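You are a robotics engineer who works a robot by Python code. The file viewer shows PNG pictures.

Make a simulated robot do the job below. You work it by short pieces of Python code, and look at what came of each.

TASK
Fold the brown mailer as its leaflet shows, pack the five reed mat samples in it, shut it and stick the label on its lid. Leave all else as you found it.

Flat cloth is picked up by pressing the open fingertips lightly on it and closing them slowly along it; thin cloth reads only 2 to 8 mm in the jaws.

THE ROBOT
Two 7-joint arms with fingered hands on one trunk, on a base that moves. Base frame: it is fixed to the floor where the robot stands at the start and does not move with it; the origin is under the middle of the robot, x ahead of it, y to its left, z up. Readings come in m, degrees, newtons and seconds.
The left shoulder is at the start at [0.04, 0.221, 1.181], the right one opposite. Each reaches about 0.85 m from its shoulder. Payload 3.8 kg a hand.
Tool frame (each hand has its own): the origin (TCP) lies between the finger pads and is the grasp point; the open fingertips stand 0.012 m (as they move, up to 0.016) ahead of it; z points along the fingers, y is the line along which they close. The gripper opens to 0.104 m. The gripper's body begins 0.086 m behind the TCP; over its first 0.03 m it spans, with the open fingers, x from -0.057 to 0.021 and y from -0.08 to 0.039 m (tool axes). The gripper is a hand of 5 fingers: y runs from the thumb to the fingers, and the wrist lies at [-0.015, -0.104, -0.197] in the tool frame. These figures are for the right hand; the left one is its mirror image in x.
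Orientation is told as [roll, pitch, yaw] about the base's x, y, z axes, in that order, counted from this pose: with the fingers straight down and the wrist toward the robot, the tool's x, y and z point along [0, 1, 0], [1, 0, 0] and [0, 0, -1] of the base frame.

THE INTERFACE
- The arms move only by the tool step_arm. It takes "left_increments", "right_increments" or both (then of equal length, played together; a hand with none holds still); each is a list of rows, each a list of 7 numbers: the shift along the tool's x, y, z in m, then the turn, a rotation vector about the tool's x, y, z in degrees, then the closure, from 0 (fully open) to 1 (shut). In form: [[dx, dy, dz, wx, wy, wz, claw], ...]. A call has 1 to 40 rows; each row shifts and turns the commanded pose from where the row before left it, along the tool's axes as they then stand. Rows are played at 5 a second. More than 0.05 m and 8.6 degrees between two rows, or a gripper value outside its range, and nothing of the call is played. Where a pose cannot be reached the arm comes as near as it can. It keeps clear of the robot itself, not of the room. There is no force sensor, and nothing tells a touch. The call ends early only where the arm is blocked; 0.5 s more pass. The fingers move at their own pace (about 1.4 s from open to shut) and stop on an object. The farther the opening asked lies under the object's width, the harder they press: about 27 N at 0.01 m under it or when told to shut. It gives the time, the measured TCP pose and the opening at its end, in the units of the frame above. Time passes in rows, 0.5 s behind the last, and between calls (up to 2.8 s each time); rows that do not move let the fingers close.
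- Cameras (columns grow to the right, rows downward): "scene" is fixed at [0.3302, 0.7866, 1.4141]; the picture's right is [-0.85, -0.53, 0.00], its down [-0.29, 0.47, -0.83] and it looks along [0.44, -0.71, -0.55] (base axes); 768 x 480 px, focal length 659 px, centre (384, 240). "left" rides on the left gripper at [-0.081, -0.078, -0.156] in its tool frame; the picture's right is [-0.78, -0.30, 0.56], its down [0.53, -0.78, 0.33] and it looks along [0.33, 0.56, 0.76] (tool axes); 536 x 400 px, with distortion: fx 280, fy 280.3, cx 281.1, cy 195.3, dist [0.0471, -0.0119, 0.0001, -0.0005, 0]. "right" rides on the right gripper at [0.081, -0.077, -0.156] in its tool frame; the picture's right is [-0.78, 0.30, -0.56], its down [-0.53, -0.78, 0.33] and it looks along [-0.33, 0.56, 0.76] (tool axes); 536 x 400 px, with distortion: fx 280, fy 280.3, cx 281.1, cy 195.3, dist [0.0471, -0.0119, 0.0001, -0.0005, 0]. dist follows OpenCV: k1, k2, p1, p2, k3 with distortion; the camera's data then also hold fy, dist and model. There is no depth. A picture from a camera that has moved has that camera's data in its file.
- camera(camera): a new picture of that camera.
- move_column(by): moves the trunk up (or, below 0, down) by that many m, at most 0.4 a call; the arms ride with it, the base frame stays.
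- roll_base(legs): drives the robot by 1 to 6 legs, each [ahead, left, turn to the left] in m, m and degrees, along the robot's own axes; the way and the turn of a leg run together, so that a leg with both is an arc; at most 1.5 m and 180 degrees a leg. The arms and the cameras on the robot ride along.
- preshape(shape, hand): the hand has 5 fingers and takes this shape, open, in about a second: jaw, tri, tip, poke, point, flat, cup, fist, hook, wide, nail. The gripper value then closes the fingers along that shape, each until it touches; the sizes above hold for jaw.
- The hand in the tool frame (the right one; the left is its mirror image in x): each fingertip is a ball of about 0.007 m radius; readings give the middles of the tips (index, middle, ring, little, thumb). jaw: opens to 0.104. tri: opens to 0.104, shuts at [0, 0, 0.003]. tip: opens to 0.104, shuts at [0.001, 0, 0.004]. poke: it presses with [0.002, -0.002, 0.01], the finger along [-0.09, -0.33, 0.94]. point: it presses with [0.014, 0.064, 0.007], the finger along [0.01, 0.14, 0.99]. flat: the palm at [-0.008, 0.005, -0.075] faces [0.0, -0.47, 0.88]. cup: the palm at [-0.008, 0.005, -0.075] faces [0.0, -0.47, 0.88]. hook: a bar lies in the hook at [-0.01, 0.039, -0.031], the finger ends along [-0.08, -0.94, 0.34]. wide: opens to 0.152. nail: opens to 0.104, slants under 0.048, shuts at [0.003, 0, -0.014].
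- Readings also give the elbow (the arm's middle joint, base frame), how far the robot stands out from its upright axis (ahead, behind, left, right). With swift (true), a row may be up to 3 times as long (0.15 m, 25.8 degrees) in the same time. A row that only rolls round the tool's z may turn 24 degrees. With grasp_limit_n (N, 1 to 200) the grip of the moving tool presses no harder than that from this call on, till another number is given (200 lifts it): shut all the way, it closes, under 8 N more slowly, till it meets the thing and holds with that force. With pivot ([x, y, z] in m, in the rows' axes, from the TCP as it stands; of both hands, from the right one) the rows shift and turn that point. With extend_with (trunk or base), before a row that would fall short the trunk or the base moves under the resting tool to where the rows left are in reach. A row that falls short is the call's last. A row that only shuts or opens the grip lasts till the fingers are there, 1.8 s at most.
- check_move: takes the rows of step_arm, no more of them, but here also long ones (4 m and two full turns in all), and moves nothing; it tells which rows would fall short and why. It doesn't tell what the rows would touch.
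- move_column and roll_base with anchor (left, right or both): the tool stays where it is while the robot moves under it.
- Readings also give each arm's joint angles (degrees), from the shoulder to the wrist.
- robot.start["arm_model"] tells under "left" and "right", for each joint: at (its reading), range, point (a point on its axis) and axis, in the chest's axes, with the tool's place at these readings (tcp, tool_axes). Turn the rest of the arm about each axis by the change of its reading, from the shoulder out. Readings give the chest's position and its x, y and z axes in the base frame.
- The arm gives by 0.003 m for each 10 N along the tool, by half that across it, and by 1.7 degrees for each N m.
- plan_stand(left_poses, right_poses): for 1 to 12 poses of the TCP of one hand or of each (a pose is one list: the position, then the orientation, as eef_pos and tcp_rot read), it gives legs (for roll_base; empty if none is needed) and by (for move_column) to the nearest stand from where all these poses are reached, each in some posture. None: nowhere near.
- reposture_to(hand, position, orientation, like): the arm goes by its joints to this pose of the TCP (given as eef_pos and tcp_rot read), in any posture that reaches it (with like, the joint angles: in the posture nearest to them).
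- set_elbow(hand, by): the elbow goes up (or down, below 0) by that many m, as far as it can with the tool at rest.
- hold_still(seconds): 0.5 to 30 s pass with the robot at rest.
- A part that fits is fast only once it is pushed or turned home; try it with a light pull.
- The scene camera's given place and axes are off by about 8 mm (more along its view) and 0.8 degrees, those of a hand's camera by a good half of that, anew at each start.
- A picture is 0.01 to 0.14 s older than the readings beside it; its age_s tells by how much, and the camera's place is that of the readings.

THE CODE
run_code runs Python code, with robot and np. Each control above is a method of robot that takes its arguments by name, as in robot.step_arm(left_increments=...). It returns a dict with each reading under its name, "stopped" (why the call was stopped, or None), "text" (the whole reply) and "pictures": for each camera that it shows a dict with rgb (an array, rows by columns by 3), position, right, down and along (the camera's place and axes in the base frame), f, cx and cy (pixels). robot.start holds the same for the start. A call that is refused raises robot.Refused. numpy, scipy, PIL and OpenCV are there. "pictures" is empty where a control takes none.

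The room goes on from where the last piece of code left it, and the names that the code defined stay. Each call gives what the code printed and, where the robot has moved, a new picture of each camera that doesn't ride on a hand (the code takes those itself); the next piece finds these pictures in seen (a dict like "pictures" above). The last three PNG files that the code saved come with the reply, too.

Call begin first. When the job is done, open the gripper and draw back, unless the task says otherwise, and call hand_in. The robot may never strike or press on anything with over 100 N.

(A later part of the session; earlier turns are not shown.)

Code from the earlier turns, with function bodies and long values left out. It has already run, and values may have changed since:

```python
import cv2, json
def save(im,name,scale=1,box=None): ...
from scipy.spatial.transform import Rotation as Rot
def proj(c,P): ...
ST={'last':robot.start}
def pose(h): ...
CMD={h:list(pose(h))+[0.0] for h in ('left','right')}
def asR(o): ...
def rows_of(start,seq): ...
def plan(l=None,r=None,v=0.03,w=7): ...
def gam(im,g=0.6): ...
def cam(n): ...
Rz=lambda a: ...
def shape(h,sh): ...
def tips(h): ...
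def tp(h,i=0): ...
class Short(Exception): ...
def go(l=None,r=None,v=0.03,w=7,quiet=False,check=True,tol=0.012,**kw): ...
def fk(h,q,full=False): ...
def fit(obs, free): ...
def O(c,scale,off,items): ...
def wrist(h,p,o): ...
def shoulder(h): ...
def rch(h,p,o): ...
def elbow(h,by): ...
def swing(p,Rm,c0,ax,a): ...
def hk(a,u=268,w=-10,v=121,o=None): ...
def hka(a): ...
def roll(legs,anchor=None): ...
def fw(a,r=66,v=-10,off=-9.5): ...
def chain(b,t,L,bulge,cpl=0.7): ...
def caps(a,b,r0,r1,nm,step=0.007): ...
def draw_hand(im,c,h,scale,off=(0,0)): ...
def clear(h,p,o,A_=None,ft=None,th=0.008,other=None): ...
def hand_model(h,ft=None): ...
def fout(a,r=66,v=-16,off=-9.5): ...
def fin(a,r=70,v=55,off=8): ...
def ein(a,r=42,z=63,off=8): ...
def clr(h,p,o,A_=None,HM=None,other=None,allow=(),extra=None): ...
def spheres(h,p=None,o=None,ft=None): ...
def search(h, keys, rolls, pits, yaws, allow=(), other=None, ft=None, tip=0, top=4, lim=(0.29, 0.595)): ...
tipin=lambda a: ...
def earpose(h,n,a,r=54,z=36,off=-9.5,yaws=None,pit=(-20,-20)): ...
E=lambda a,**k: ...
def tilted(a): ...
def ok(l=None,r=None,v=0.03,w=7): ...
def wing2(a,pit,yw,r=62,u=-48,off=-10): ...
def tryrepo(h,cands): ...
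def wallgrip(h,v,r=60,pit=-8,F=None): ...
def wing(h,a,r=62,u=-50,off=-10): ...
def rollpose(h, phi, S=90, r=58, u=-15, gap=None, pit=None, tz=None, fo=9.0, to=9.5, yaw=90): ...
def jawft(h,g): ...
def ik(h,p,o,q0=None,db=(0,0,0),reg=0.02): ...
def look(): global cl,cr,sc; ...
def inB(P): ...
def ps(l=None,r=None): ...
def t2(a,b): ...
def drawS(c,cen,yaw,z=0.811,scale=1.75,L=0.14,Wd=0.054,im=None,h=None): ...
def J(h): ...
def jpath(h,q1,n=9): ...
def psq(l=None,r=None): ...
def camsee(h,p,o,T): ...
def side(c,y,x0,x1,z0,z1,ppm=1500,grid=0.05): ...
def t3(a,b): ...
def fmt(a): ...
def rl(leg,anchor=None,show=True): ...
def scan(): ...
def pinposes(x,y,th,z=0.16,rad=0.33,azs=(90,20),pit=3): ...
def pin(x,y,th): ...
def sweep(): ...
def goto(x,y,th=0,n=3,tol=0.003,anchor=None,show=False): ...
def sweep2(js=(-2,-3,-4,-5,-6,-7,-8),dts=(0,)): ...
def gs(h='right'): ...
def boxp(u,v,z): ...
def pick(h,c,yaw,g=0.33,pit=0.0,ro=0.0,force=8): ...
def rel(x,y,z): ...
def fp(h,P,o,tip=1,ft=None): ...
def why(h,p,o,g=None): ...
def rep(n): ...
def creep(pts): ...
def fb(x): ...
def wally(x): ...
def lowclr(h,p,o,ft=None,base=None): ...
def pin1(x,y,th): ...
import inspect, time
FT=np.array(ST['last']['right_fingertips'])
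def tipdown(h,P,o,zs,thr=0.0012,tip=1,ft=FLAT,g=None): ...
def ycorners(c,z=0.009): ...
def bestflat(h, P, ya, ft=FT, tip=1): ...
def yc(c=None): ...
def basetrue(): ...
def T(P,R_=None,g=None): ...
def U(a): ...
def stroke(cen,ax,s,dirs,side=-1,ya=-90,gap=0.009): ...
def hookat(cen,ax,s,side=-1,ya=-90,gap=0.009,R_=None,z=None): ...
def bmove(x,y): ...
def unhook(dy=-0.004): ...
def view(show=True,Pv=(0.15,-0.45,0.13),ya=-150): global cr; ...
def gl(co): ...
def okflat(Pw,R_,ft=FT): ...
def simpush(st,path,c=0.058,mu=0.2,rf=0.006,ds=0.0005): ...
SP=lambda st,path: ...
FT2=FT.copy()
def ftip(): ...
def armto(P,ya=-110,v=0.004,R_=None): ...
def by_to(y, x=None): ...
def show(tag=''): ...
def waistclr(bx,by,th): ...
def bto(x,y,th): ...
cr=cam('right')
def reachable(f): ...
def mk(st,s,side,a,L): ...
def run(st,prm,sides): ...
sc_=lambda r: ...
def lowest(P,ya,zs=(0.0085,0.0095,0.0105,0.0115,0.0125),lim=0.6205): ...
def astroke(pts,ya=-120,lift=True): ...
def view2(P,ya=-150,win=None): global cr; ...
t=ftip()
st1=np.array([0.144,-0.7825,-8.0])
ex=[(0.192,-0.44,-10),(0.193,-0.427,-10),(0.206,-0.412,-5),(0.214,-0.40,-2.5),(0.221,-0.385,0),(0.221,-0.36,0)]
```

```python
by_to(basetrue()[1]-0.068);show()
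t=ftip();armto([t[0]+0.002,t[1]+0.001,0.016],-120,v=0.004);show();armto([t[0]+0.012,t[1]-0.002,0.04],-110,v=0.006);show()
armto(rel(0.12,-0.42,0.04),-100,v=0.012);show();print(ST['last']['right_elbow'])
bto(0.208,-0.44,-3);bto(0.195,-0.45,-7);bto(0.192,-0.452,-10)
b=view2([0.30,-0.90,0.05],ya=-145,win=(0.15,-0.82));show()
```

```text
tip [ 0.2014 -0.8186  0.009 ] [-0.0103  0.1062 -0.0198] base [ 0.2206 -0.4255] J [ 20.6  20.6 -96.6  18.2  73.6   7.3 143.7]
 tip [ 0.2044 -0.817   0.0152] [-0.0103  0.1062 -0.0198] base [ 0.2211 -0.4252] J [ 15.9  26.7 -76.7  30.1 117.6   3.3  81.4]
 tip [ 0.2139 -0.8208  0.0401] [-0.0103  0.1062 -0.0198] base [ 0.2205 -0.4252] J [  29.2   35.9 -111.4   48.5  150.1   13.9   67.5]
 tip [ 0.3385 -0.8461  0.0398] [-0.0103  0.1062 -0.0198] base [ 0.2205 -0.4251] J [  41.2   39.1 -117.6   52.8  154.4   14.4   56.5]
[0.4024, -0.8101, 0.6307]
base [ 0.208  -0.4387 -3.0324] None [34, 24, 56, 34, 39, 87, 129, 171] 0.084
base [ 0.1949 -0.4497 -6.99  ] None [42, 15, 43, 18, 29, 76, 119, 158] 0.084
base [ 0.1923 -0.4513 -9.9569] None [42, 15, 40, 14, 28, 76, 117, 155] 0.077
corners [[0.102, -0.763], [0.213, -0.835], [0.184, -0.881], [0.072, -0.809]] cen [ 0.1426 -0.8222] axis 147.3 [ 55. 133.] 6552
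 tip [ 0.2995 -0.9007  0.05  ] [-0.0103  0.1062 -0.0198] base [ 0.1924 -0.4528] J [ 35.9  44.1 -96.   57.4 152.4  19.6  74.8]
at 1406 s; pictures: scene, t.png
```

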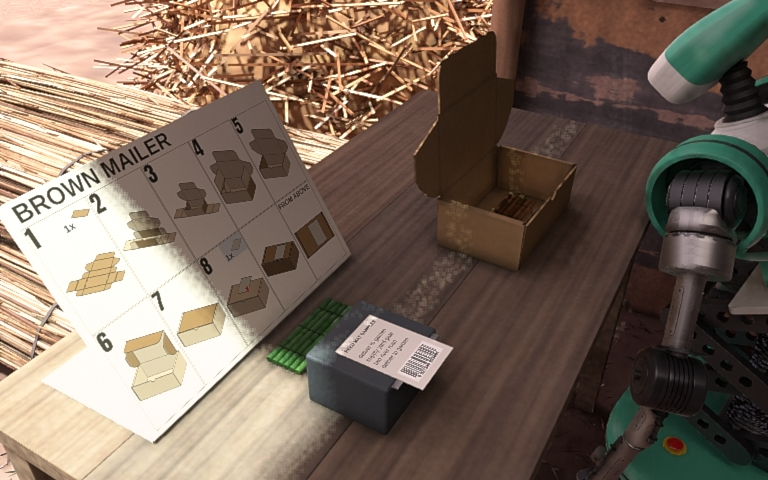

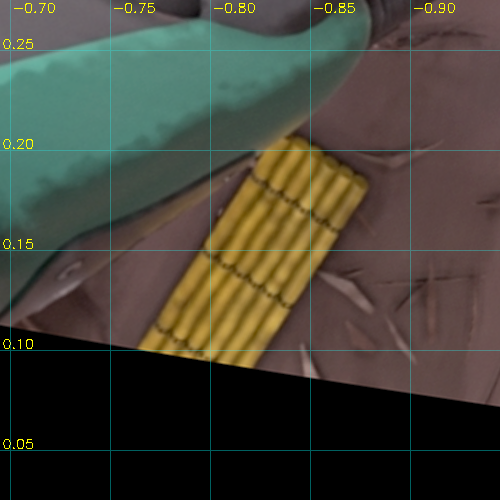

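```python
f0=np.array([0.099,-0.8395])
rl_=(np.r_[f0,0]-[*basetrue()[:2],0])@Rz(-10)
ex=[(0.193,-0.432,-10),(0.200,-0.425,-7),(0.208,-0.415,-4),(0.216,-0.402,-1.5),(0.221,-0.385,0)]
pth=[f0]+[(np.array([e[0],e[1],0])+Rz(e[2])@rl_)[:2] for e in ex]
for k in range(2,len(pth)+1): print(np.round(pth[k-1],3),simpush([0.1355,-0.818,-32.7],pth[:k],0.062,0.18,rf=0.008,ds=0.001).round(3))
astroke([f0],lift=False);print(ST['last']['right_elbow'])
for e in ex: bto(*e);print('    tip',ftip().round(4))
t=ftip();armto([t[0]-0.001,t[1]-0.002,0.016],-120,v=0.004);armto([t[0]+0.006,t[1]-0.008,0.04],-120,v=0.006);show()
b=view2(rel(0.17,-0.44,0.05),ya=-145,win=(0.2,-0.76));show()
```

```text
[ 0.1   -0.819] [  0.141  -0.806 -37.931]
[ 0.127 -0.816] [  0.155  -0.794 -40.786]
[ 0.156 -0.809] [  0.174  -0.779 -39.295]
[ 0.181 -0.798] [  0.191  -0.763 -34.664]
[ 0.196 -0.782] [  0.205  -0.746 -30.262]
z0 0.0105
down tip [ 0.0992 -0.8402  0.0111] [-0.0103  0.1062 -0.0198] base [ 0.1922 -0.4527] J [ 11.4  17.7 -40.1  18.5 107.3  -6.9  46.7]
[0.2214, -0.7547, 0.5974]
base [  0.193   -0.4323 -10.0491] None [23, 12, 38, 14, 47, 95, 136, 174] 0.075
    tip [ 0.0997 -0.8192  0.0108]
base [ 0.1968 -0.4249 -6.9957] None [17, 13, 42, 22, 54, 101, 144, 183] 0.081
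    tip [ 0.1258 -0.8169  0.0109]
base [ 0.2095 -0.4138 -4.0081] None [13, 24, 55, 39, 65, 112, 155, 196] 0.079
    tip [ 0.1591 -0.8088  0.0113]
base [ 0.2144 -0.4045 -1.4726] None [12, 28, 62, 49, 73, 121, 163, 205] 0.083
    tip [ 0.1825 -0.799   0.0107]
base [ 0.2214 -0.3828 -0.0115] None [18, 35, 70, 69, 94, 143, 184, 226] 0.08
    tip [ 0.1983 -0.7809  0.0101]
 tip [ 0.2038 -0.7874  0.0392] [-0.0103  0.1062 -0.0198] base [ 0.2214 -0.3828] J [ 22.5  36.7 -98.4  46.7 146.5  13.5  70.6]
corners [[0.198, -0.711], [0.287, -0.759], [0.261, -0.807], [0.172, -0.759]] cen [ 0.2295 -0.7587] axis 151.5 [ 55. 101.] 4903
 tip [ 0.3932 -0.8199  0.0501] [-0.0103  0.1062 -0.0198] base [ 0.2212 -0.3827] J [ 29.6  44.4 -85.8  56.4 150.8  20.5  79. ]
at 1425 s; pictures: scene, t.png
```

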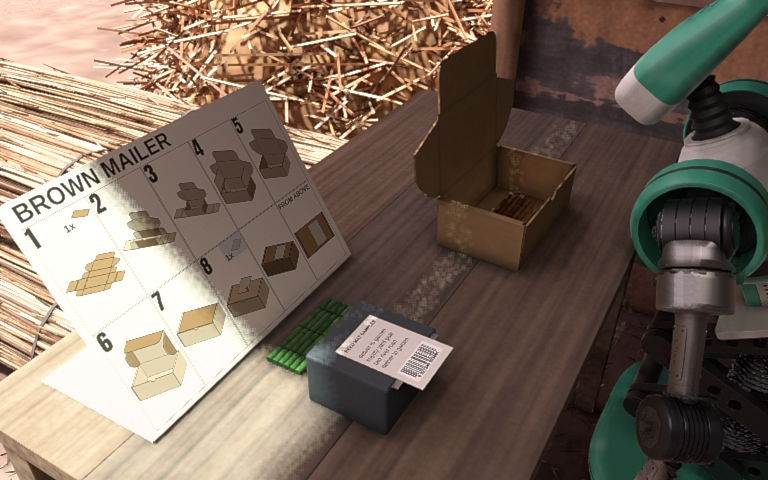

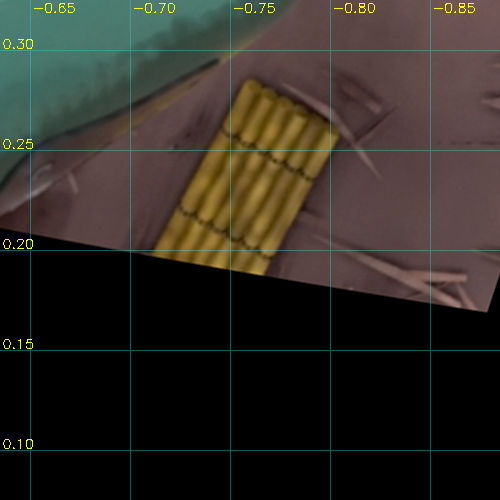

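```python
def tiltR(Pw,ya,tx=0,ty=0,h='right',ft=None):
    ft=FT2 if ft is None else ft
    return Rot.from_euler('xy',[tx,ty],degrees=True).as_matrix()@bestflat(h,Pw,ya,ft)
def okfront(Pw,R_):
    way=[T(rel(0.25,-0.40,0.08),bestflat('right',rel(0.25,-0.40,0.08),-90,FT2)),T(rel(0.40,-0.2,0.10),bestflat('right',rel(0.40,-0.2,0.10),-90,FT2)),T(Pw+[0.04,0,0.06],R_),T(Pw,R_)]
    seq=plan(None,way,0.03,8)['right']
    t=robot.check_move(right_increments=rows_of(CMD['right'],seq[:40]))['text'].split('\n')[0]
    return 'ok' if 'every row is in reach' in t else t[t.find('(row'):][:45],len(seq)
for yy in (-0.077,-0.034):
  for x in (0.26,0.28,0.30,0.32,0.34,0.36):
    Pw=rel(x,yy,0.007)
    print(yy,x,[(ty,rch('right',*T(Pw,tiltR(Pw,-90,0,ty))[:2]),okfront(Pw,tiltR(Pw,-90,0,ty))[0]) for ty in (0,8,16)])
```

```text
-0.077 0.26 [(0, 0.609, "(row 19: the arm would meet the robot's body;"), (8, 0.613, "(row 19: the arm would meet the robot's body;"), (16, 0.624, "(row 19: the arm would meet the robot's body;")]
-0.077 0.28 [(0, 0.612, "(row 19: the arm would meet the robot's body;"), (8, 0.616, "(row 20: the arm would meet the robot's body;"), (16, 0.627, "(row 20: the arm would meet the robot's body;")]
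-0.077 0.3 [(0, 0.615, "(row 20: the arm would meet the robot's body;"), (8, 0.619, "(row 21: the arm would meet the robot's body;"), (16, 0.63, "(row 21: the arm would meet the robot's body;")]
-0.077 0.32 [(0, 0.619, "(row 20: the arm would meet the robot's body;"), (8, 0.622, "(row 22: the arm would meet the robot's body;"), (16, 0.633, '(row 22: the arm is stretched; short by 0.015')]
-0.077 0.34 [(0, 0.623, "(row 21: the arm would meet the robot's body;"), (8, 0.626, '(row 22: the arm is stretched; short by 0.004'), (16, 0.637, '(row 22: the arm is stretched; short by 0.023')]
-0.077 0.36 [(0, 0.627, "(row 22: the arm would meet the robot's body;"), (8, 0.631, '(row 22: the arm is stretched; short by 0.012'), (16, 0.642, '(row 21: the arm is stretched; short by 0.008')]
-0.034 0.26 [(0, 0.617, "(row 19: the arm would meet the robot's body;"), (8, 0.621, "(row 20: the arm would meet the robot's body;"), (16, 0.632, "(row 20: the arm would meet the robot's body;")]
-0.034 0.28 [(0, 0.62, "(row 19: the arm would meet the robot's body;"), (8, 0.624, "(row 20: the arm would meet the robot's body;"), (16, 0.635, "(row 21: the arm would meet the robot's body;")]
-0.034 0.3 [(0, 0.623, "(row 20: the arm would meet the robot's body;"), (8, 0.627, "(row 21: the arm would meet the robot's body;"), (16, 0.638, "(row 22: the arm would meet the robot's body;")]
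-0.034 0.32 [(0, 0.627, "(row 22: the arm would meet the robot's body;"), (8, 0.63, "(row 23: the arm would meet the robot's body;"), (16, 0.641, '(row 23: the arm is stretched; short by 0.006')]
-0.034 0.34 [(0, 0.631, "(row 23: the arm would meet the robot's body;"), (8, 0.634, '(row 24: the arm is stretched; short by 0.018'), (16, 0.645, '(row 23: the arm is stretched; short by 0.013')]
-0.034 0.36 [(0, 0.635, "(row 23: the arm would meet the robot's body;"), (8, 0.639, '(row 24: the arm is stretched; short by 0.023'), (16, 0.65, '(row 23: the arm is stretched; short by 0.022')]
at 1425 s; pictures: scene
```

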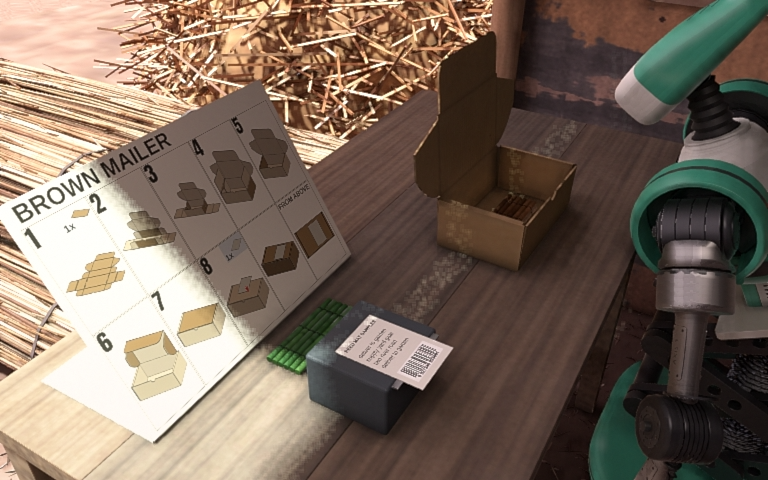

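```python
def probe(Pw,R_,az):
    # path: outward and up, round to the azimuth, then in
    way=[]
    for a in np.linspace(-70,az,3):
        q=rel(*(0.47*U(a)),0.16);way.append(T(q,asR([0,50,180+a])))
    out=np.r_[U(az),0]
    way+=[T(Pw+0.05*out+[0,0,0.05],R_),T(Pw,R_)]
    seq=plan(None,way,0.04,10)['right']
    t=robot.check_move(right_increments=rows_of(CMD['right'],seq[:40]))['text'].split('\n')[0]
    assert len(seq)<=40
    return 'ok' if 'every row is in reach' in t else t[t.find('(row'):][:45]+'/%d'%len(seq)
for z in (0.03,0.10,0.20):
    out=[]
    for az in (-80,-60,-45,-30,-15,-5):
        last=None
        for r in np.arange(0.40,0.2,-0.01):
            Pw=rel(*(r*U(az)),z);R_=asR([0,50,180+az])
            if rch('right',*T(Pw,R_)[:2])>0.621: continue
            m=probe(Pw,R_,az)
            if m=='ok': last=round(r,2)
            else: break
        out.append((az,last,m[:30]))
    print(z,out)
```

```text
0.03 [(-80, None, '(row 10: joint 5, 7 at its end'), (-60, None, '(row 10: joint 5, 7 at its end'), (-45, None, '(row 10: joint 5, 7 at its end'), (-30, None, '(row 10: joint 5, 7 at its end'), (-15, None, '(row 10: joint 5, 7 at its end'), (-5, None, '(row 10: joint 5, 7 at its end')]
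0.1 [(-80, None, '(row 10: joint 5, 7 at its end'), (-60, None, '(row 10: joint 5, 7 at its end'), (-45, None, '(row 10: joint 5, 7 at its end'), (-30, None, '(row 10: joint 5, 7 at its end'), (-15, None, '(row 10: joint 5, 7 at its end'), (-5, None, '(row 10: joint 5, 7 at its end')]
0.2 [(-80, None, '(row 10: joint 5, 7 at its end'), (-60, None, '(row 10: joint 5, 7 at its end'), (-45, None, '(row 10: joint 5, 7 at its end'), (-30, None, '(row 10: joint 5, 7 at its end'), (-15, None, '(row 10: joint 5, 7 at its end'), (-5, None, '(row 10: joint 5, 7 at its end')]
at 1425 s; pictures: scene
```

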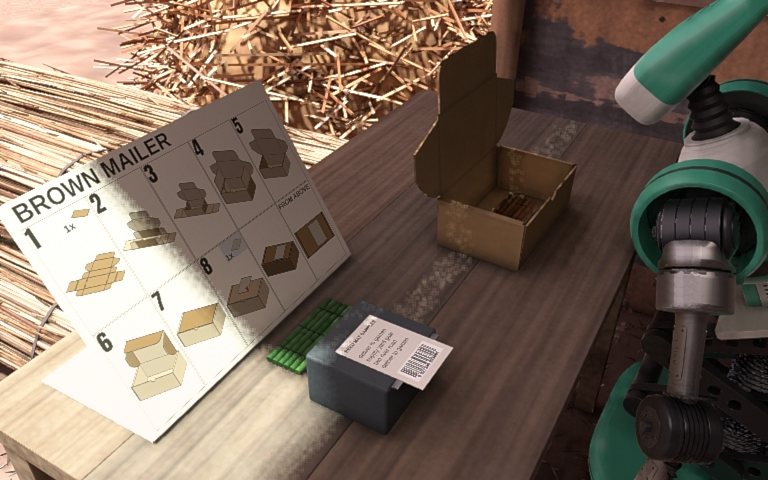

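```python
shape('left','flat');FL=np.array(ST['last']['left_fingertips']);print(FL,tips('left').round(3))
def TL(P,R_,g=None): return (fp('left',P,R_,1,FL),R_,g)
def probeL(Pw,R_,az,txt=False):
    way=[]
    for a in np.linspace(70,az,3):
        q=rel(*(0.47*U(a)),0.16);way.append(TL(q,asR([0,50,-180+a])))
    out=np.r_[U(az),0]
    way+=[TL(Pw+0.05*out+[0,0,0.05],R_),TL(Pw,R_)]
    seq=plan(way,None,0.04,10)['left']
    assert len(seq)<=40
    t=robot.check_move(left_increments=rows_of(CMD['left'],seq))['text'].split('\n')[0]
    return 'ok' if 'every row is in reach' in t else t[t.find('(row'):][:145 if txt else 45]+'/%d'%len(seq)
for z in (0.03,0.10,0.20,0.3):
    out=[]
    for az in (100,80,60,45,30,15,5):
        last=None;m=''
        for r in np.arange(0.40,0.2,-0.01):
            Pw=rel(*(r*U(az)),z);R_=asR([0,50,-180+az])
            if rch('left',*TL(Pw,R_)[:2])>0.621: continue
            m=probeL(Pw,R_,az)
            if m=='ok': last=round(float(r),2)
            else: break
        out.append((az,last,m[9:30]))
    print(z,out)
```

```text
[[-0.0113  0.0913 -0.0183]
 [ 0.0109  0.0988 -0.0118]
 [ 0.032   0.0944 -0.021 ]
 [ 0.0539  0.0717 -0.0327]
 [-0.0461  0.0525 -0.0458]] [[ 0.411 -0.08   0.066]
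 [ 0.43  -0.069  0.057]
 [ 0.447 -0.055  0.067]
 [ 0.454 -0.029  0.088]
 [ 0.369 -0.084  0.108]]
0.03 [(100, 0.33, 'the arm would meet th'), (80, 0.33, 'the arm would meet th'), (60, 0.33, 'the arm would meet th'), (45, 0.33, 'the arm would meet th'), (30, 0.33, 'the arm would meet th'), (15, 0.33, 'the arm would meet th'), (5, None, 'the arm would meet th')]
0.1 [(100, 0.32, 'the arm would meet th'), (80, 0.32, 'the arm would meet th'), (60, 0.31, 'the arm would meet th'), (45, 0.31, 'the arm would meet th'), (30, 0.31, 'the arm would meet th'), (15, 0.32, 'the arm would meet th'), (5, 0.32, 'the arm would meet th')]
0.2 [(100, 0.31, 'the arm would meet th'), (80, 0.31, 'the arm would meet th'), (60, 0.31, 'the arm would meet th'), (45, 0.31, 'the arm would meet th'), (30, 0.31, 'the arm would meet th'), (15, 0.31, 'the arm would meet th'), (5, 0.32, 'the arm would meet th')]
0.3 [(100, 0.22, 'the arm would meet th'), (80, 0.22, 'the arm would meet th'), (60, 0.25, 'joint 4 at its end (1'), (45, 0.28, 'the arm would meet th'), (30, 0.27, 'the arm would meet th'), (15, 0.25, 'the arm would meet th'), (5, 0.25, 'the arm would meet th')]
at 1426 s; pictures: scene
```

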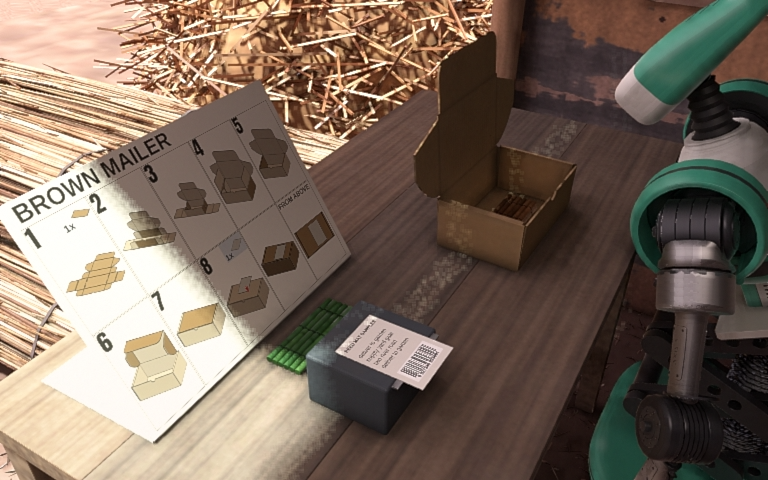

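```python
FLm=FT*[-1,1,1]
def TL(P,R_,g=None,ft=None): return (fp('left',P,R_,1,FLm if ft is None else ft),R_,g)
def aimR(h,Pw,Wd,ya):
    # wrist->tip line along Wd, rolled by ya
    sg=1 if h=='left' else -1;ft=FLm if h=='left' else FT
    a=np.array(ft[1])-np.array([0.015*sg,-0.1044,-0.1973]);a/=np.linalg.norm(a)
    Rr=asR([0,50,ya]);a0=Rr@a;d=np.array(Wd,float)/np.linalg.norm(Wd)
    ax=np.cross(a0,d);return Rot.from_rotvec(ax/np.linalg.norm(ax)*np.arctan2(np.linalg.norm(ax),a0@d)).as_matrix()@Rr
def wristat(P,rw,azw):
    w=np.r_[rw*U(azw),0];off=np.hypot(w[0]-P[0],w[1]-P[1]);w[2]=P[2]+np.sqrt(0.2752**2-off**2);return w
def probeL2(Pw,R_,ya):
    way=[]
    for a,y_ in zip(np.linspace(70,20,3),np.linspace(-100,ya,3)):
        q=rel(*(0.47*U(a)),0.16);way.append(TL(q,asR([0,50,y_])))
    way+=[TL(Pw+[0.05,0,0.07],R_),TL(Pw,R_)]
    seq=plan(way,None,0.04,10)['left']
    t=robot.check_move(left_increments=rows_of(CMD['left'],seq))['text'].split('\n')[0]
    return 'ok' if 'every row is in reach' in t else t[t.find('(row')+1:][:32]+'/%d'%len(seq)
for ya in (-140,-165,-190,-215,-240,-270):
    res=[]
    for x in (0.29,0.30,0.31,0.32,0.33):
        for rw in (0.32,0.33,0.34):
            for azw in (24,28):
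                Pr=np.array([x,0.0765,0.006]);w=wristat(Pr,rw,azw);Pw=rel(*Pr);R_=aimR('left',Pw,Pr-w,ya);rc=np.linalg.norm(w-[0.151,0.221,0.8705])
                if rc>0.6245: continue
                m=probeL2(Pw,R_,ya)
                if m=='ok': res.append((round(float(rc),4),x,rw,azw))
    print(ya,sorted(res)[:6],m)
```

```text
-140 [(0.6202, 0.3, 0.33, 24), (0.6204, 0.29, 0.33, 28), (0.6204, 0.31, 0.33, 24), (0.6205, 0.29, 0.33, 24), (0.6206, 0.3, 0.33, 28), (0.6209, 0.32, 0.33, 24)] ok
-165 [(0.6202, 0.3, 0.33, 24), (0.6204, 0.29, 0.33, 28), (0.6204, 0.31, 0.33, 24), (0.6205, 0.29, 0.33, 24), (0.6206, 0.3, 0.33, 28), (0.6209, 0.32, 0.33, 24)] row 27: the arm is stretched; sh/27
-190 [(0.6202, 0.3, 0.33, 24), (0.6204, 0.29, 0.33, 28), (0.6204, 0.31, 0.33, 24), (0.6205, 0.29, 0.33, 24), (0.6206, 0.3, 0.33, 28), (0.6209, 0.32, 0.33, 24)] row 27: the arm is stretched; sh/27
-215 [(0.6204, 0.31, 0.33, 24), (0.6209, 0.32, 0.33, 24), (0.6217, 0.33, 0.33, 24), (0.6219, 0.32, 0.33, 28), (0.6228, 0.31, 0.34, 24), (0.623, 0.32, 0.34, 24)] row 27: the arm is stretched; sh/27
-240 [(0.6217, 0.33, 0.33, 24)] row 27: the arm is stretched; sh/27
-270 [] row 24: joint 3, 7 at its end (1/30
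at 1426 s; pictures: scene
```

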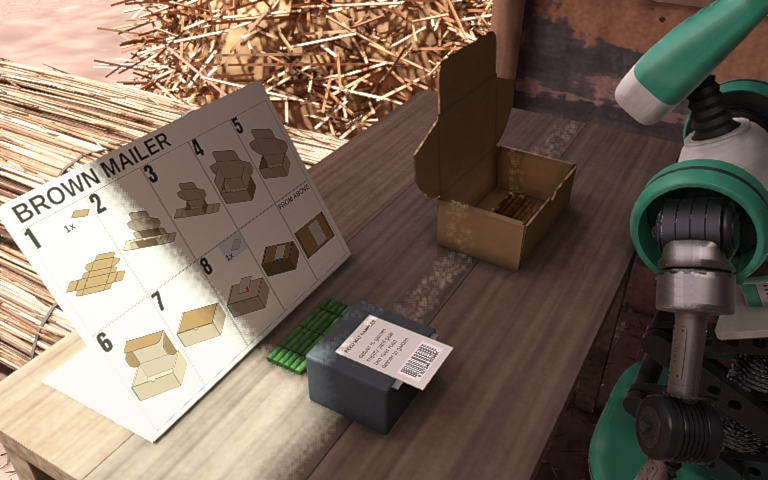

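```python
HP=np.array([(556,235),(573,208),(612,216),(640,226),(682,234),(728,258),(757,284),(792,291),(873,351),(1062,521),(1072,521),(1072,800),(896,800),(876,772),(786,662),(758,572),(731,558),(691,502),(621,387),(606,347),(568,292)])/2
HM=np.zeros((400,536),np.uint8);cv2.fillPoly(HM,[HP.astype(np.int32)],1);HM=cv2.dilate(HM,np.ones((7,7),np.uint8))
def ymask(c):
    im=cv2.GaussianBlur(c['rgb'].astype(np.float32),(0,0),0.8)
    m=((im[...,0]+im[...,1])/2>1.8*im[...,2]+6)&(im[...,1]>0.62*im[...,0])&(im[...,0]>30)
    return cv2.morphologyEx(m.astype(np.uint8),cv2.MORPH_CLOSE,np.ones((5,5),np.uint8))
def boxpts(st,z):
    return np.array([[*(np.array(st[:2])+a*0.070*U(st[2])+b_*0.027*U(st[2]+90)),z] for a,b_ in ((1,1),(1,-1),(-1,-1),(-1,1))])
def rend(c,st):
    e=[]
    for z in (0.002,0.008):
        q=boxpts(st,z);e+=[np.linspace(q[i],q[(i+1)%4],5) for i in range(4)]
    uv=proj(c,np.vstack(e));m=np.zeros((400,536),np.uint8);cv2.fillConvexPoly(m,cv2.convexHull((uv*16).astype(np.int32)),255,cv2.LINE_AA,4);return m/255.
from scipy.optimize import minimize
def est(c,st,hm=None,prior=1.0):
    hm=HM if hm is None else hm
    m=ymask(c).astype(float);v=(hm==0);sc0=np.array([0.01,0.01,8])
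    f=lambda d: np.abs(rend(c,st+d*sc0)-m)[v].sum()+prior*(d@d)
    rs=[minimize(f,x0,method='Nelder-Mead',options=dict(initial_simplex=np.vstack([x0,x0+np.eye(3)]),xatol=0.02,fatol=0.5)) for x0 in (np.zeros(3),np.array([0,0.5,1.]),np.array([0,-0.5,-1.]))]
    r=min(rs,key=lambda r:r.fun);return st+r.x*sc0,round(r.fun),int(m[v].sum())
def drawest(c,st,name='r.png'):
    im=cv2.resize(gam(c['rgb'],0.7),None,fx=1.5,fy=1.5,interpolation=cv2.INTER_CUBIC)
    cv2.polylines(im,[((proj(c,boxpts(st,0.008))+0.5)*1.5).astype(np.int32)],True,(0,255,255),1);save(im,name)
sY,e_,n_=est(cr,np.array([0.21,-0.747,-28.5]));print(sY,e_,n_)
f0=sY[:2]+0.003*U(sY[2])+0.039*U(sY[2]-90)
armto([0.26,-0.80,0.045],-110,v=0.012)
astroke([f0],ya=-100,lift=False)
cr=cam('right');s2,e_,n_=est(cr,sY);print(s2,e_,n_);drawest(cr,s2)
```

```text
[  0.2074  -0.7468 -28.7513] 125 5085
z0 0.0125
down tip [ 0.1906 -0.7818  0.0145] [-0.0103  0.1062 -0.0198] base [ 0.223  -0.3825] J [ 14.4  22.  -68.7  21.4 128.4  -3.8  43.3]
[  0.2057  -0.7514 -28.5736] 149 5478
at 1434 s; pictures: scene, r.png
```

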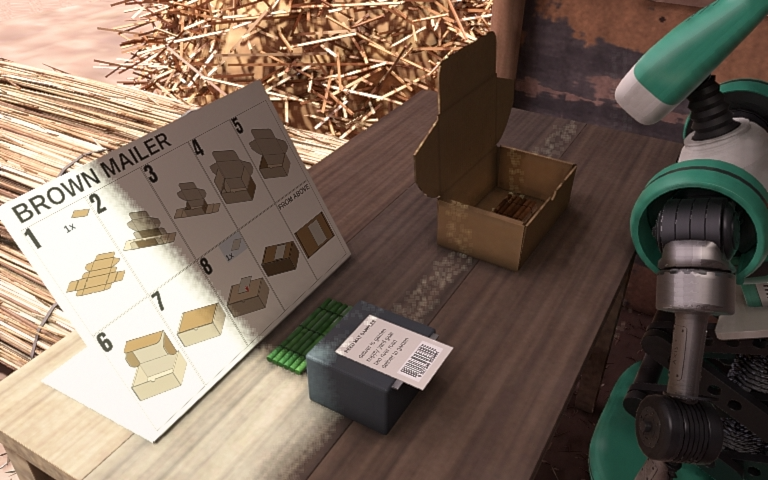

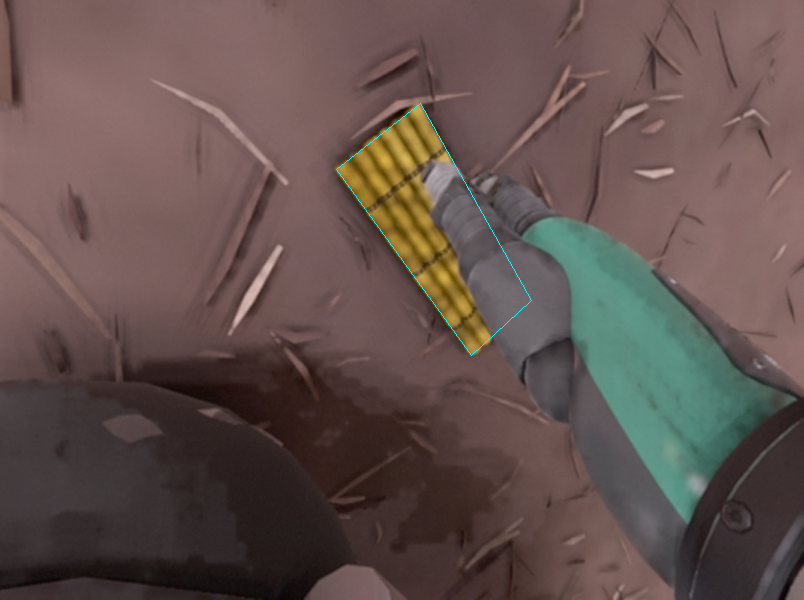

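```python
XS=lambda y: float(np.interp(y,[-0.45,-0.43,-0.28,-0.25,-0.22,-0.18,-0.12,0.0,0.3],[0.219,0.221,0.221,0.219,0.215,0.208,0.195,0.16,0.12]))
def dragstep(xdes,D=0.03,axd=None,rely=-0.395):
    global sY,cr
    cr=cam('right');sY,e_,n_=est(cr,sY);t=ftip()
    s=(t[:2]-sY[:2])@U(sY[2]);g=(t[:2]-sY[:2])@U(sY[2]-90)
    if axd is None: axd=-np.clip(np.degrees((xdes-sY[0])/0.15),-30,30)
    sd=np.clip(0.0006*(axd-sY[2]),-0.018,0.018)
    print('sample',sY.round(3),'fit',e_,n_,'s %.3f gap %.3f'%(s,g),'z %.4f'%t[2],'-> axd %.0f sd %.3f'%(axd,sd),'base',basetrue()[:2],'J',np.round(J('right')).astype(int).tolist())
    if not(0.028<g<0.046) or e_>0.25*n_: raise Exception('lost')
    f=sY[:2]+sd*U(sY[2])+(g-D)*U(sY[2]-90)
    b=basetrue();by1=max(b[1],f[1]-rely);bx1=XS(by1)
    fa=f-[bx1-b[0],by1-b[1]]
    ya=-90+np.clip(sY[2],-30,20)-5
    z=lowest(fa,ya,lim=0.619) or 0.012
    if np.linalg.norm(fa-t[:2])>0.002 or abs(z-t[2])>0.002: armto([fa[0],fa[1],z],ya,v=0.003)
    d=Rz(-b[2])@[bx1-b[0],by1-b[1],0];r_=rl([d[0],d[1],-b[2] if abs(b[2])>0.4 else 0],show=False)
    if r_['stopped'] or 'cut short' in r_['text']: print(r_['text'][:300]);raise Exception('base stopped')
    sY=simpush(sY,[t[:2],ftip()[:2]],0.06,0.18,rf=g-0.027,ds=0.002)
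sY=s2
for i in range(4): dragstep(0.26,D=0.025)
cr=cam('right');sY,e_,n_=est(cr,sY);print(sY,e_,n_);drawest(cr,sY)
```

```text
sample [  0.206  -0.751 -28.574] fit 142 5482 s 0.001 gap 0.034 z 0.0145 -> axd -21 sd 0.005 base [ 0.223  -0.3825] J [14, 22, -69, 21, 128, -4, 43]
sample [  0.214  -0.73  -27.711] fit 89 3222 s 0.006 gap 0.031 z 0.0120 -> axd -18 sd 0.006 base [ 0.2197 -0.3669] J [11, 21, -51, 24, 133, -2, 45]
sample [  0.222  -0.705 -28.917] fit 88 2978 s 0.011 gap 0.033 z 0.0080 -> axd -15 sd 0.009 base [ 0.2208 -0.3436] J [12, 19, -44, 20, 131, -4, 40]
sample [  0.228  -0.682 -26.779] fit 73 2730 s 0.011 gap 0.032 z 0.0084 -> axd -12 sd 0.009 base [ 0.2212 -0.3234] J [13, 22, -53, 25, 133, -1, 47]
[  0.2349  -0.6578 -24.0134] 92 2613
at 1445 s; pictures: scene, r.png
```

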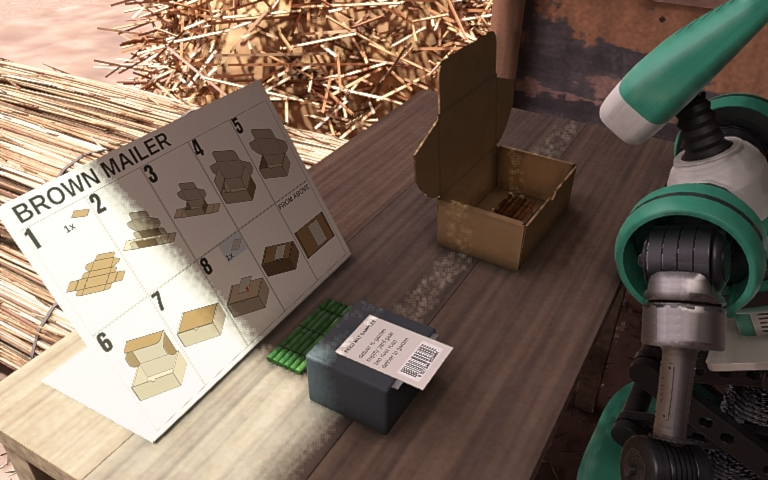

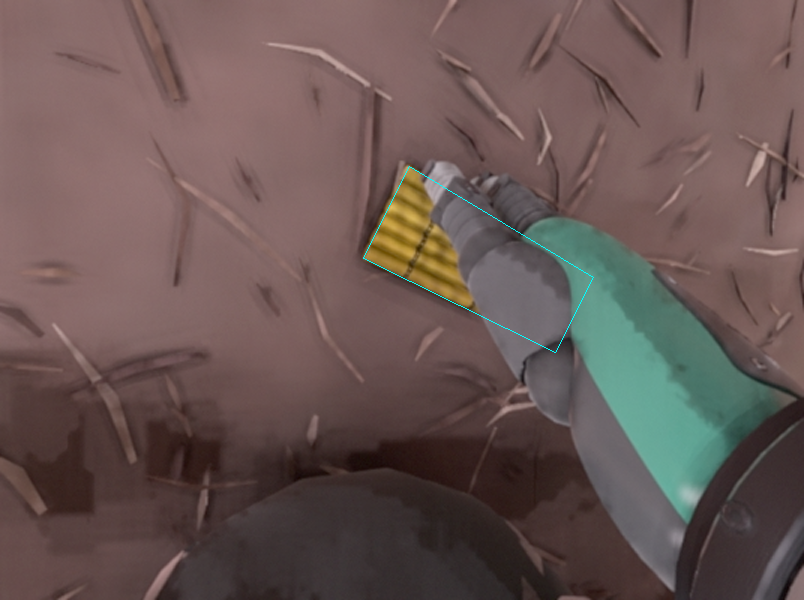

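```python
for i in range(8): dragstep(0.25,D=0.035,rely=-0.40)
cr=cam('right');sY,e_,n_=est(cr,sY);print(sY,e_,n_,basetrue(),ST['last']['right_elbow']);drawest(cr,sY)
```

```text
sample [  0.235  -0.658 -24.211] fit 88 2608 s 0.014 gap 0.032 z 0.0102 -> axd -6 sd 0.011 base [ 0.2222 -0.2952] J [14, 24, -58, 27, 134, -1, 49]
sample [  0.241  -0.624 -15.753] fit 68 2537 s 0.013 gap 0.033 z 0.0075 -> axd -3 sd 0.007 base [ 0.2183 -0.2608] J [16, 24, -63, 27, 134, 0, 51]
sample [  0.244  -0.59  -11.265] fit 67 2725 s 0.012 gap 0.033 z 0.0087 -> axd -2 sd 0.005 base [ 0.2167 -0.2238] J [18, 26, -72, 29, 134, 1, 51]
sample [ 0.243 -0.554 -7.867] fit 84 2816 s 0.010 gap 0.034 z 0.0073 -> axd -3 sd 0.003 base [ 0.2095 -0.1907] J [20, 27, -79, 30, 136, 2, 52]
sample [ 0.239 -0.52  -7.103] fit 89 2859 s 0.011 gap 0.033 z 0.0098 -> axd -4 sd 0.002 base [ 0.2031 -0.1517] J [24, 28, -90, 32, 140, 3, 54]
sample [ 0.234 -0.483 -6.664] fit 120 2952 s 0.011 gap 0.033 z 0.0084 -> axd -6 sd 0.000 base [ 0.1938 -0.1195] J [23, 28, -88, 32, 138, 3, 53]
sample [ 0.229 -0.447 -7.576] fit 77 2894 s 0.011 gap 0.034 z 0.0094 -> axd -8 sd -0.000 base [ 0.1835 -0.0807] J [24, 28, -90, 32, 139, 3, 53]
sample [ 0.226 -0.413 -7.44 ] fit 89 3176 s 0.008 gap 0.031 z 0.0070 -> axd -9 sd -0.001 base [ 0.1726 -0.047 ] J [23, 28, -87, 31, 138, 2, 53]
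[  0.221   -0.3779 -10.6654] 85 3238 [ 0.1631 -0.0096  0.0172] [0.287, -0.3446, 0.6054]
at 1464 s; pictures: scene, r.png
```

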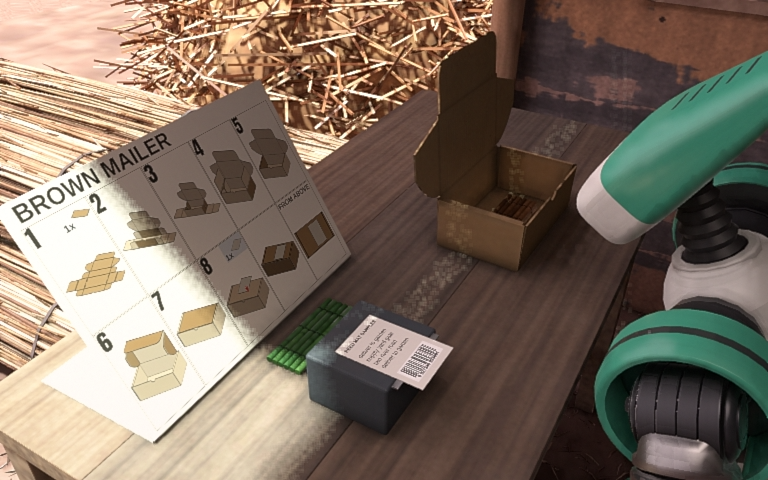

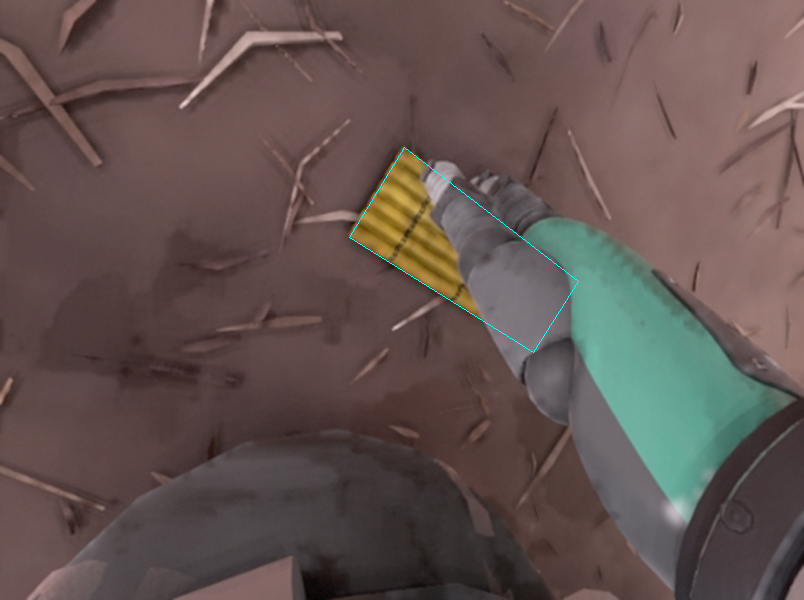

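```python
src=inspect.getsource(dragstep).replace("sd=np.clip(0.0006*(axd-sY[2]),-0.018,0.018)","sd=0.007+np.clip(0.0008*(axd-sY[2]),-0.02,0.02)")
exec(src)
for i in range(4): dragstep(0.25,D=0.035,axd=20,rely=-0.40)
cr=cam('right');sY,e_,n_=est(cr,sY);print(sY,e_,n_,basetrue(),ST['last']['right_elbow'],ST['last']['left_elbow']);drawest(cr,sY)
```

```text
sample [  0.221  -0.378 -10.665] fit 83 3241 s 0.008 gap 0.032 z 0.0092 -> axd 20 sd 0.027 base [ 0.1631 -0.0096] J [25, 29, -92, 33, 140, 4, 54]
sample [ 0.221 -0.345 -0.569] fit 55 1457 s 0.029 gap 0.033 z 0.0094 -> axd 20 sd 0.023 base [0.1573 0.0208] J [27, 30, -92, 35, 142, 5, 55]
sample [ 0.216 -0.315  9.699] fit 50 1686 s 0.021 gap 0.034 z 0.0087 -> axd 20 sd 0.015 base [0.1531 0.0552] J [27, 30, -92, 35, 142, 5, 55]
sample [ 0.209 -0.283 16.36 ] fit 67 2497 s 0.014 gap 0.033 z 0.0086 -> axd 20 sd 0.010 base [0.146  0.0892] J [33, 29, -111, 35, 145, 4, 50]
[ 0.2014 -0.2507 20.9766] 76 3305 [0.1458 0.1229 0.0115] [0.2992, -0.2105, 0.6045] [0.2331, 0.5037, 0.637]
at 1478 s; pictures: scene, r.png
```

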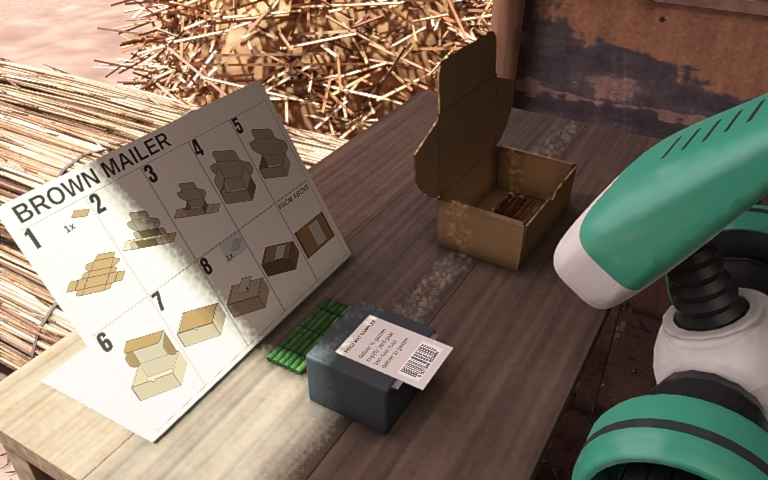

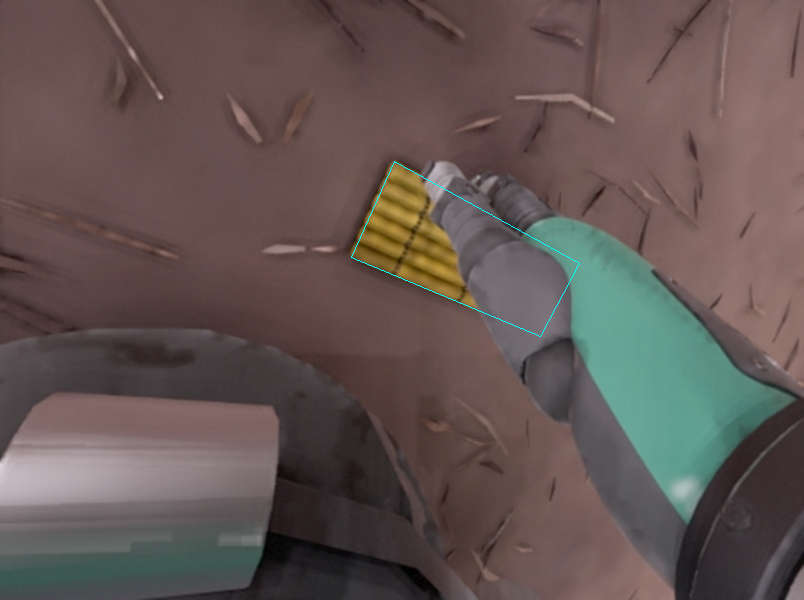

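```python
print(lowclr('right',*pose('right')),ST['last']['left_fingertips'],tips('left')[1].round(3))
FLc=np.array(ST['last']['left_fingertips'])
def LP(az,r,z,ya,th=None):
    Pw=rel(*(r*U(az)),z);th=basetrue()[2]
    d=Pw-shoulder('left');R_=aimR('left',Pw,d,ya+th);return TL(Pw,R_)
wpl=[LP(55,0.42,0.065,-70),LP(48,0.42,0.06,-100),LP(40,0.41,0.05,-130),LP(32,0.40,0.035,-150)]
for w in wpl: print(rch('left',w[0],w[1]),{k:v for k,v in lowclr('left',w[0],w[1]).items() if k!='wall'},np.round((w[0]+hand_model('left')[0]@w[1].T).max(0),3))
print(ok(l=wpl,v=0.015,w=5))
```

```text
{'ball': (45, 'thumb1'), 'roll': (16, 'thumb1'), 'cover': (20, 'wrist'), 'wall': (803, 'middle3')} [[-0.0123, 0.0953, -0.0251], [0.0112, 0.1061, -0.0187], [0.0316, 0.0981, -0.0241], [0.0552, 0.0752, -0.0373], [-0.0405, 0.0563, -0.0464]] [0.36  0.429 0.06 ]
0.545 {'ball': (60, 'thumb3'), 'roll': (37, 'palm'), 'cover': (11, 'cam')} [0.421 0.476 0.336]
0.552 {'ball': (78, 'index1'), 'roll': (49, 'palm'), 'cover': (32, 'cam')} [0.465 0.444 0.33 ]
0.564 {'ball': (86, 'index1'), 'roll': (59, 'palm'), 'cover': (44, 'wrist')} [0.49  0.442 0.32 ]
0.583 {'ball': (96, 'palm'), 'roll': (69, 'palm'), 'cover': (39, 'wrist')} [0.504 0.424 0.303]
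True
at 1478 s; pictures: scene
```

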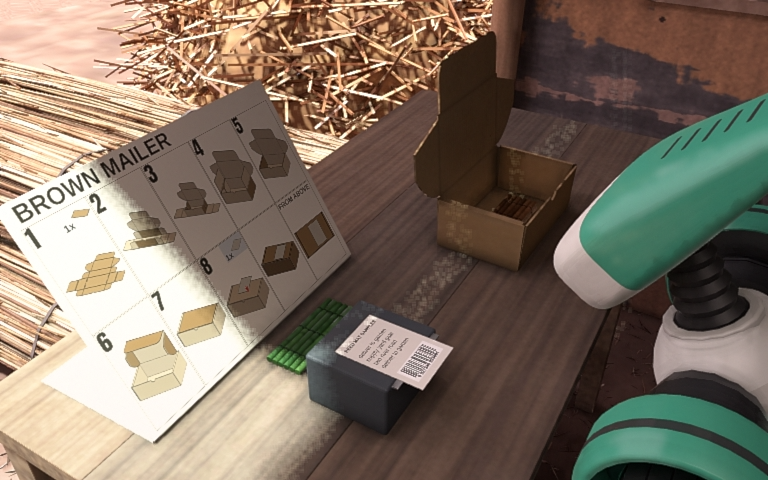

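```python
wpl[0]=LP(55,0.435,0.06,-72);wpl[-1]=LP(32,0.39,0.025,-150)
go(l=wpl,v=0.012,w=4);print(ST['last']['left_elbow'],ST['last']['stands out'],tips('left')[1].round(3),ftip().round(4))
cl=cam('left');save(gam(cl['rgb'],0.7),'l.png',1.3)
```

```text
left [0.5272 0.3764 0.1036] [15.2, 58.7, -137.8] w 0.0001 err [-0.0006 -0.0007 -0.0006] rot err 0.1 J [25.5, 17.1, -46.1, 47.0, -34.5, -22.4, -69.4]
[0.2908, 0.4075, 0.5874] [0.362, 0.379, 0.363, 0.41] [0.477 0.323 0.024] [ 0.2168 -0.2797  0.0092]
at 1486 s; pictures: scene, l.png
```

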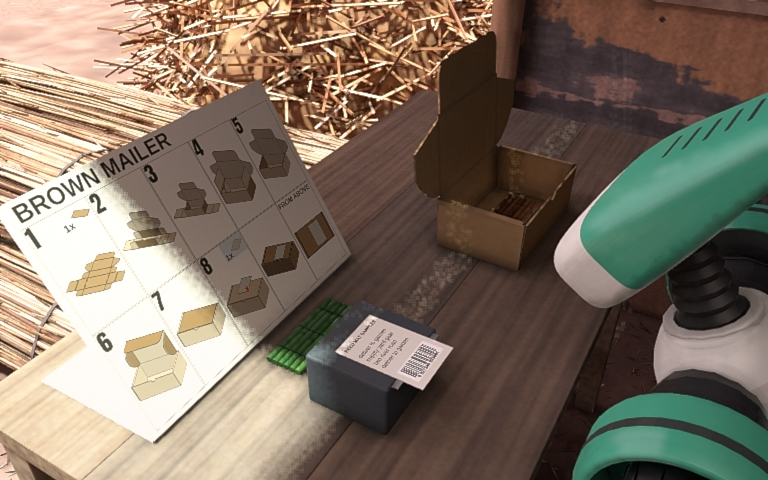

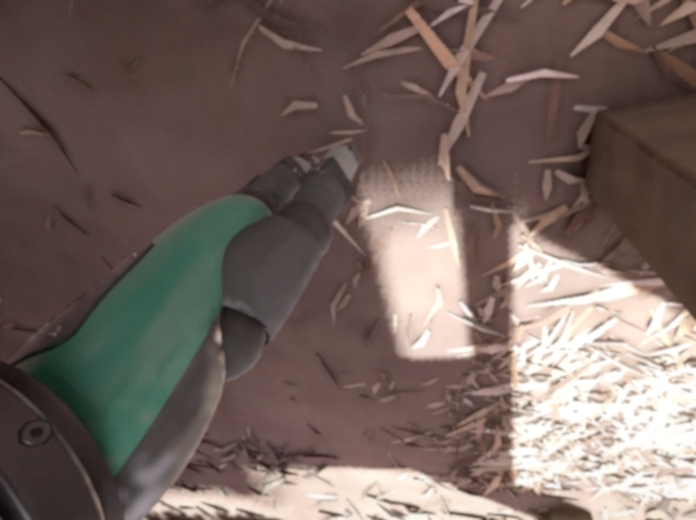

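```python
w=LP(22,0.375,0.03,-160);print(rch('left',w[0],w[1]),lowclr('left',w[0],w[1]))
go(l=[w],v=0.012,w=4);print(ST['last']['left_elbow'],ST['last']['stands out'])
def legclr(h,db=(0,0,0)):
    Pm,r,nm=hand_model(h);p,Rm=pose(h);Q=p+Pm@Rm.T+db
    d=np.hypot(np.maximum(np.abs(Q[:,0]-0.48)-0.025,0),np.maximum(np.abs(Q[:,1]-0.535)-0.025,0))-r;return round(float(d.min()),3),nm[d.argmin()]
print(legclr('left'),legclr('left',(-0.07,0.10,0)))
XS=lambda y: float(np.interp(y,[0.1229,0.25],[0.1458,0.065]))
for i in range(3): dragstep(0.25,D=0.035,axd=30,rely=-0.405)
cr=cam('right');sY,e_,n_=est(cr,sY);print(sY,e_,n_,basetrue(),legclr('left'),lowclr('right',*pose('right')));drawest(cr,sY)
```

```text
0.596 {'ball': (98, 'palm'), 'roll': (71, 'wrist'), 'cover': (35, 'wrist'), 'wall': (1296, 'little3')}
left [0.5489 0.3032 0.1087] [20.4, 58.9, -143.3] w 0.0001 err [-0.0023 -0.0008 -0.0003] rot err 0.2 J [28.4, 12.7, -50.1, 45.1, -37.7, -20.6, -72.8]
[0.3056, 0.3844, 0.5843] [0.371, 0.379, 0.341, 0.41]
(0.121, 'cam') (0.094, 'cam')
sample [ 0.201 -0.251 21.126] fit 78 3340 s 0.004 gap 0.033 z 0.0092 -> axd 30 sd 0.014 base [0.1446 0.1213] J [34, 28, -119, 34, 147, 4, 48]
sample [ 0.183 -0.224 28.611] fit 60 2370 s 0.016 gap 0.031 z 0.0094 -> axd 30 sd 0.008 base [0.1201 0.1609] J [36, 28, -120, 34, 146, 3, 47]
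sample [ 0.164 -0.192 30.828] fit 111 3019 s 0.008 gap 0.034 z 0.0090 -> axd 30 sd 0.006 base [0.1062 0.1879] J [35, 28, -120, 33, 146, 4, 47]
[ 0.1448 -0.1638 31.0747] 79 3015 [0.0872 0.2165 0.0172] (0.085, 'cam') {'ball': (52, 'thumb1'), 'roll': (22, 'thumb1'), 'cover': (27, 'wrist'), 'wall': (895, 'middle3')}
at 1495 s; pictures: scene, r.png
```

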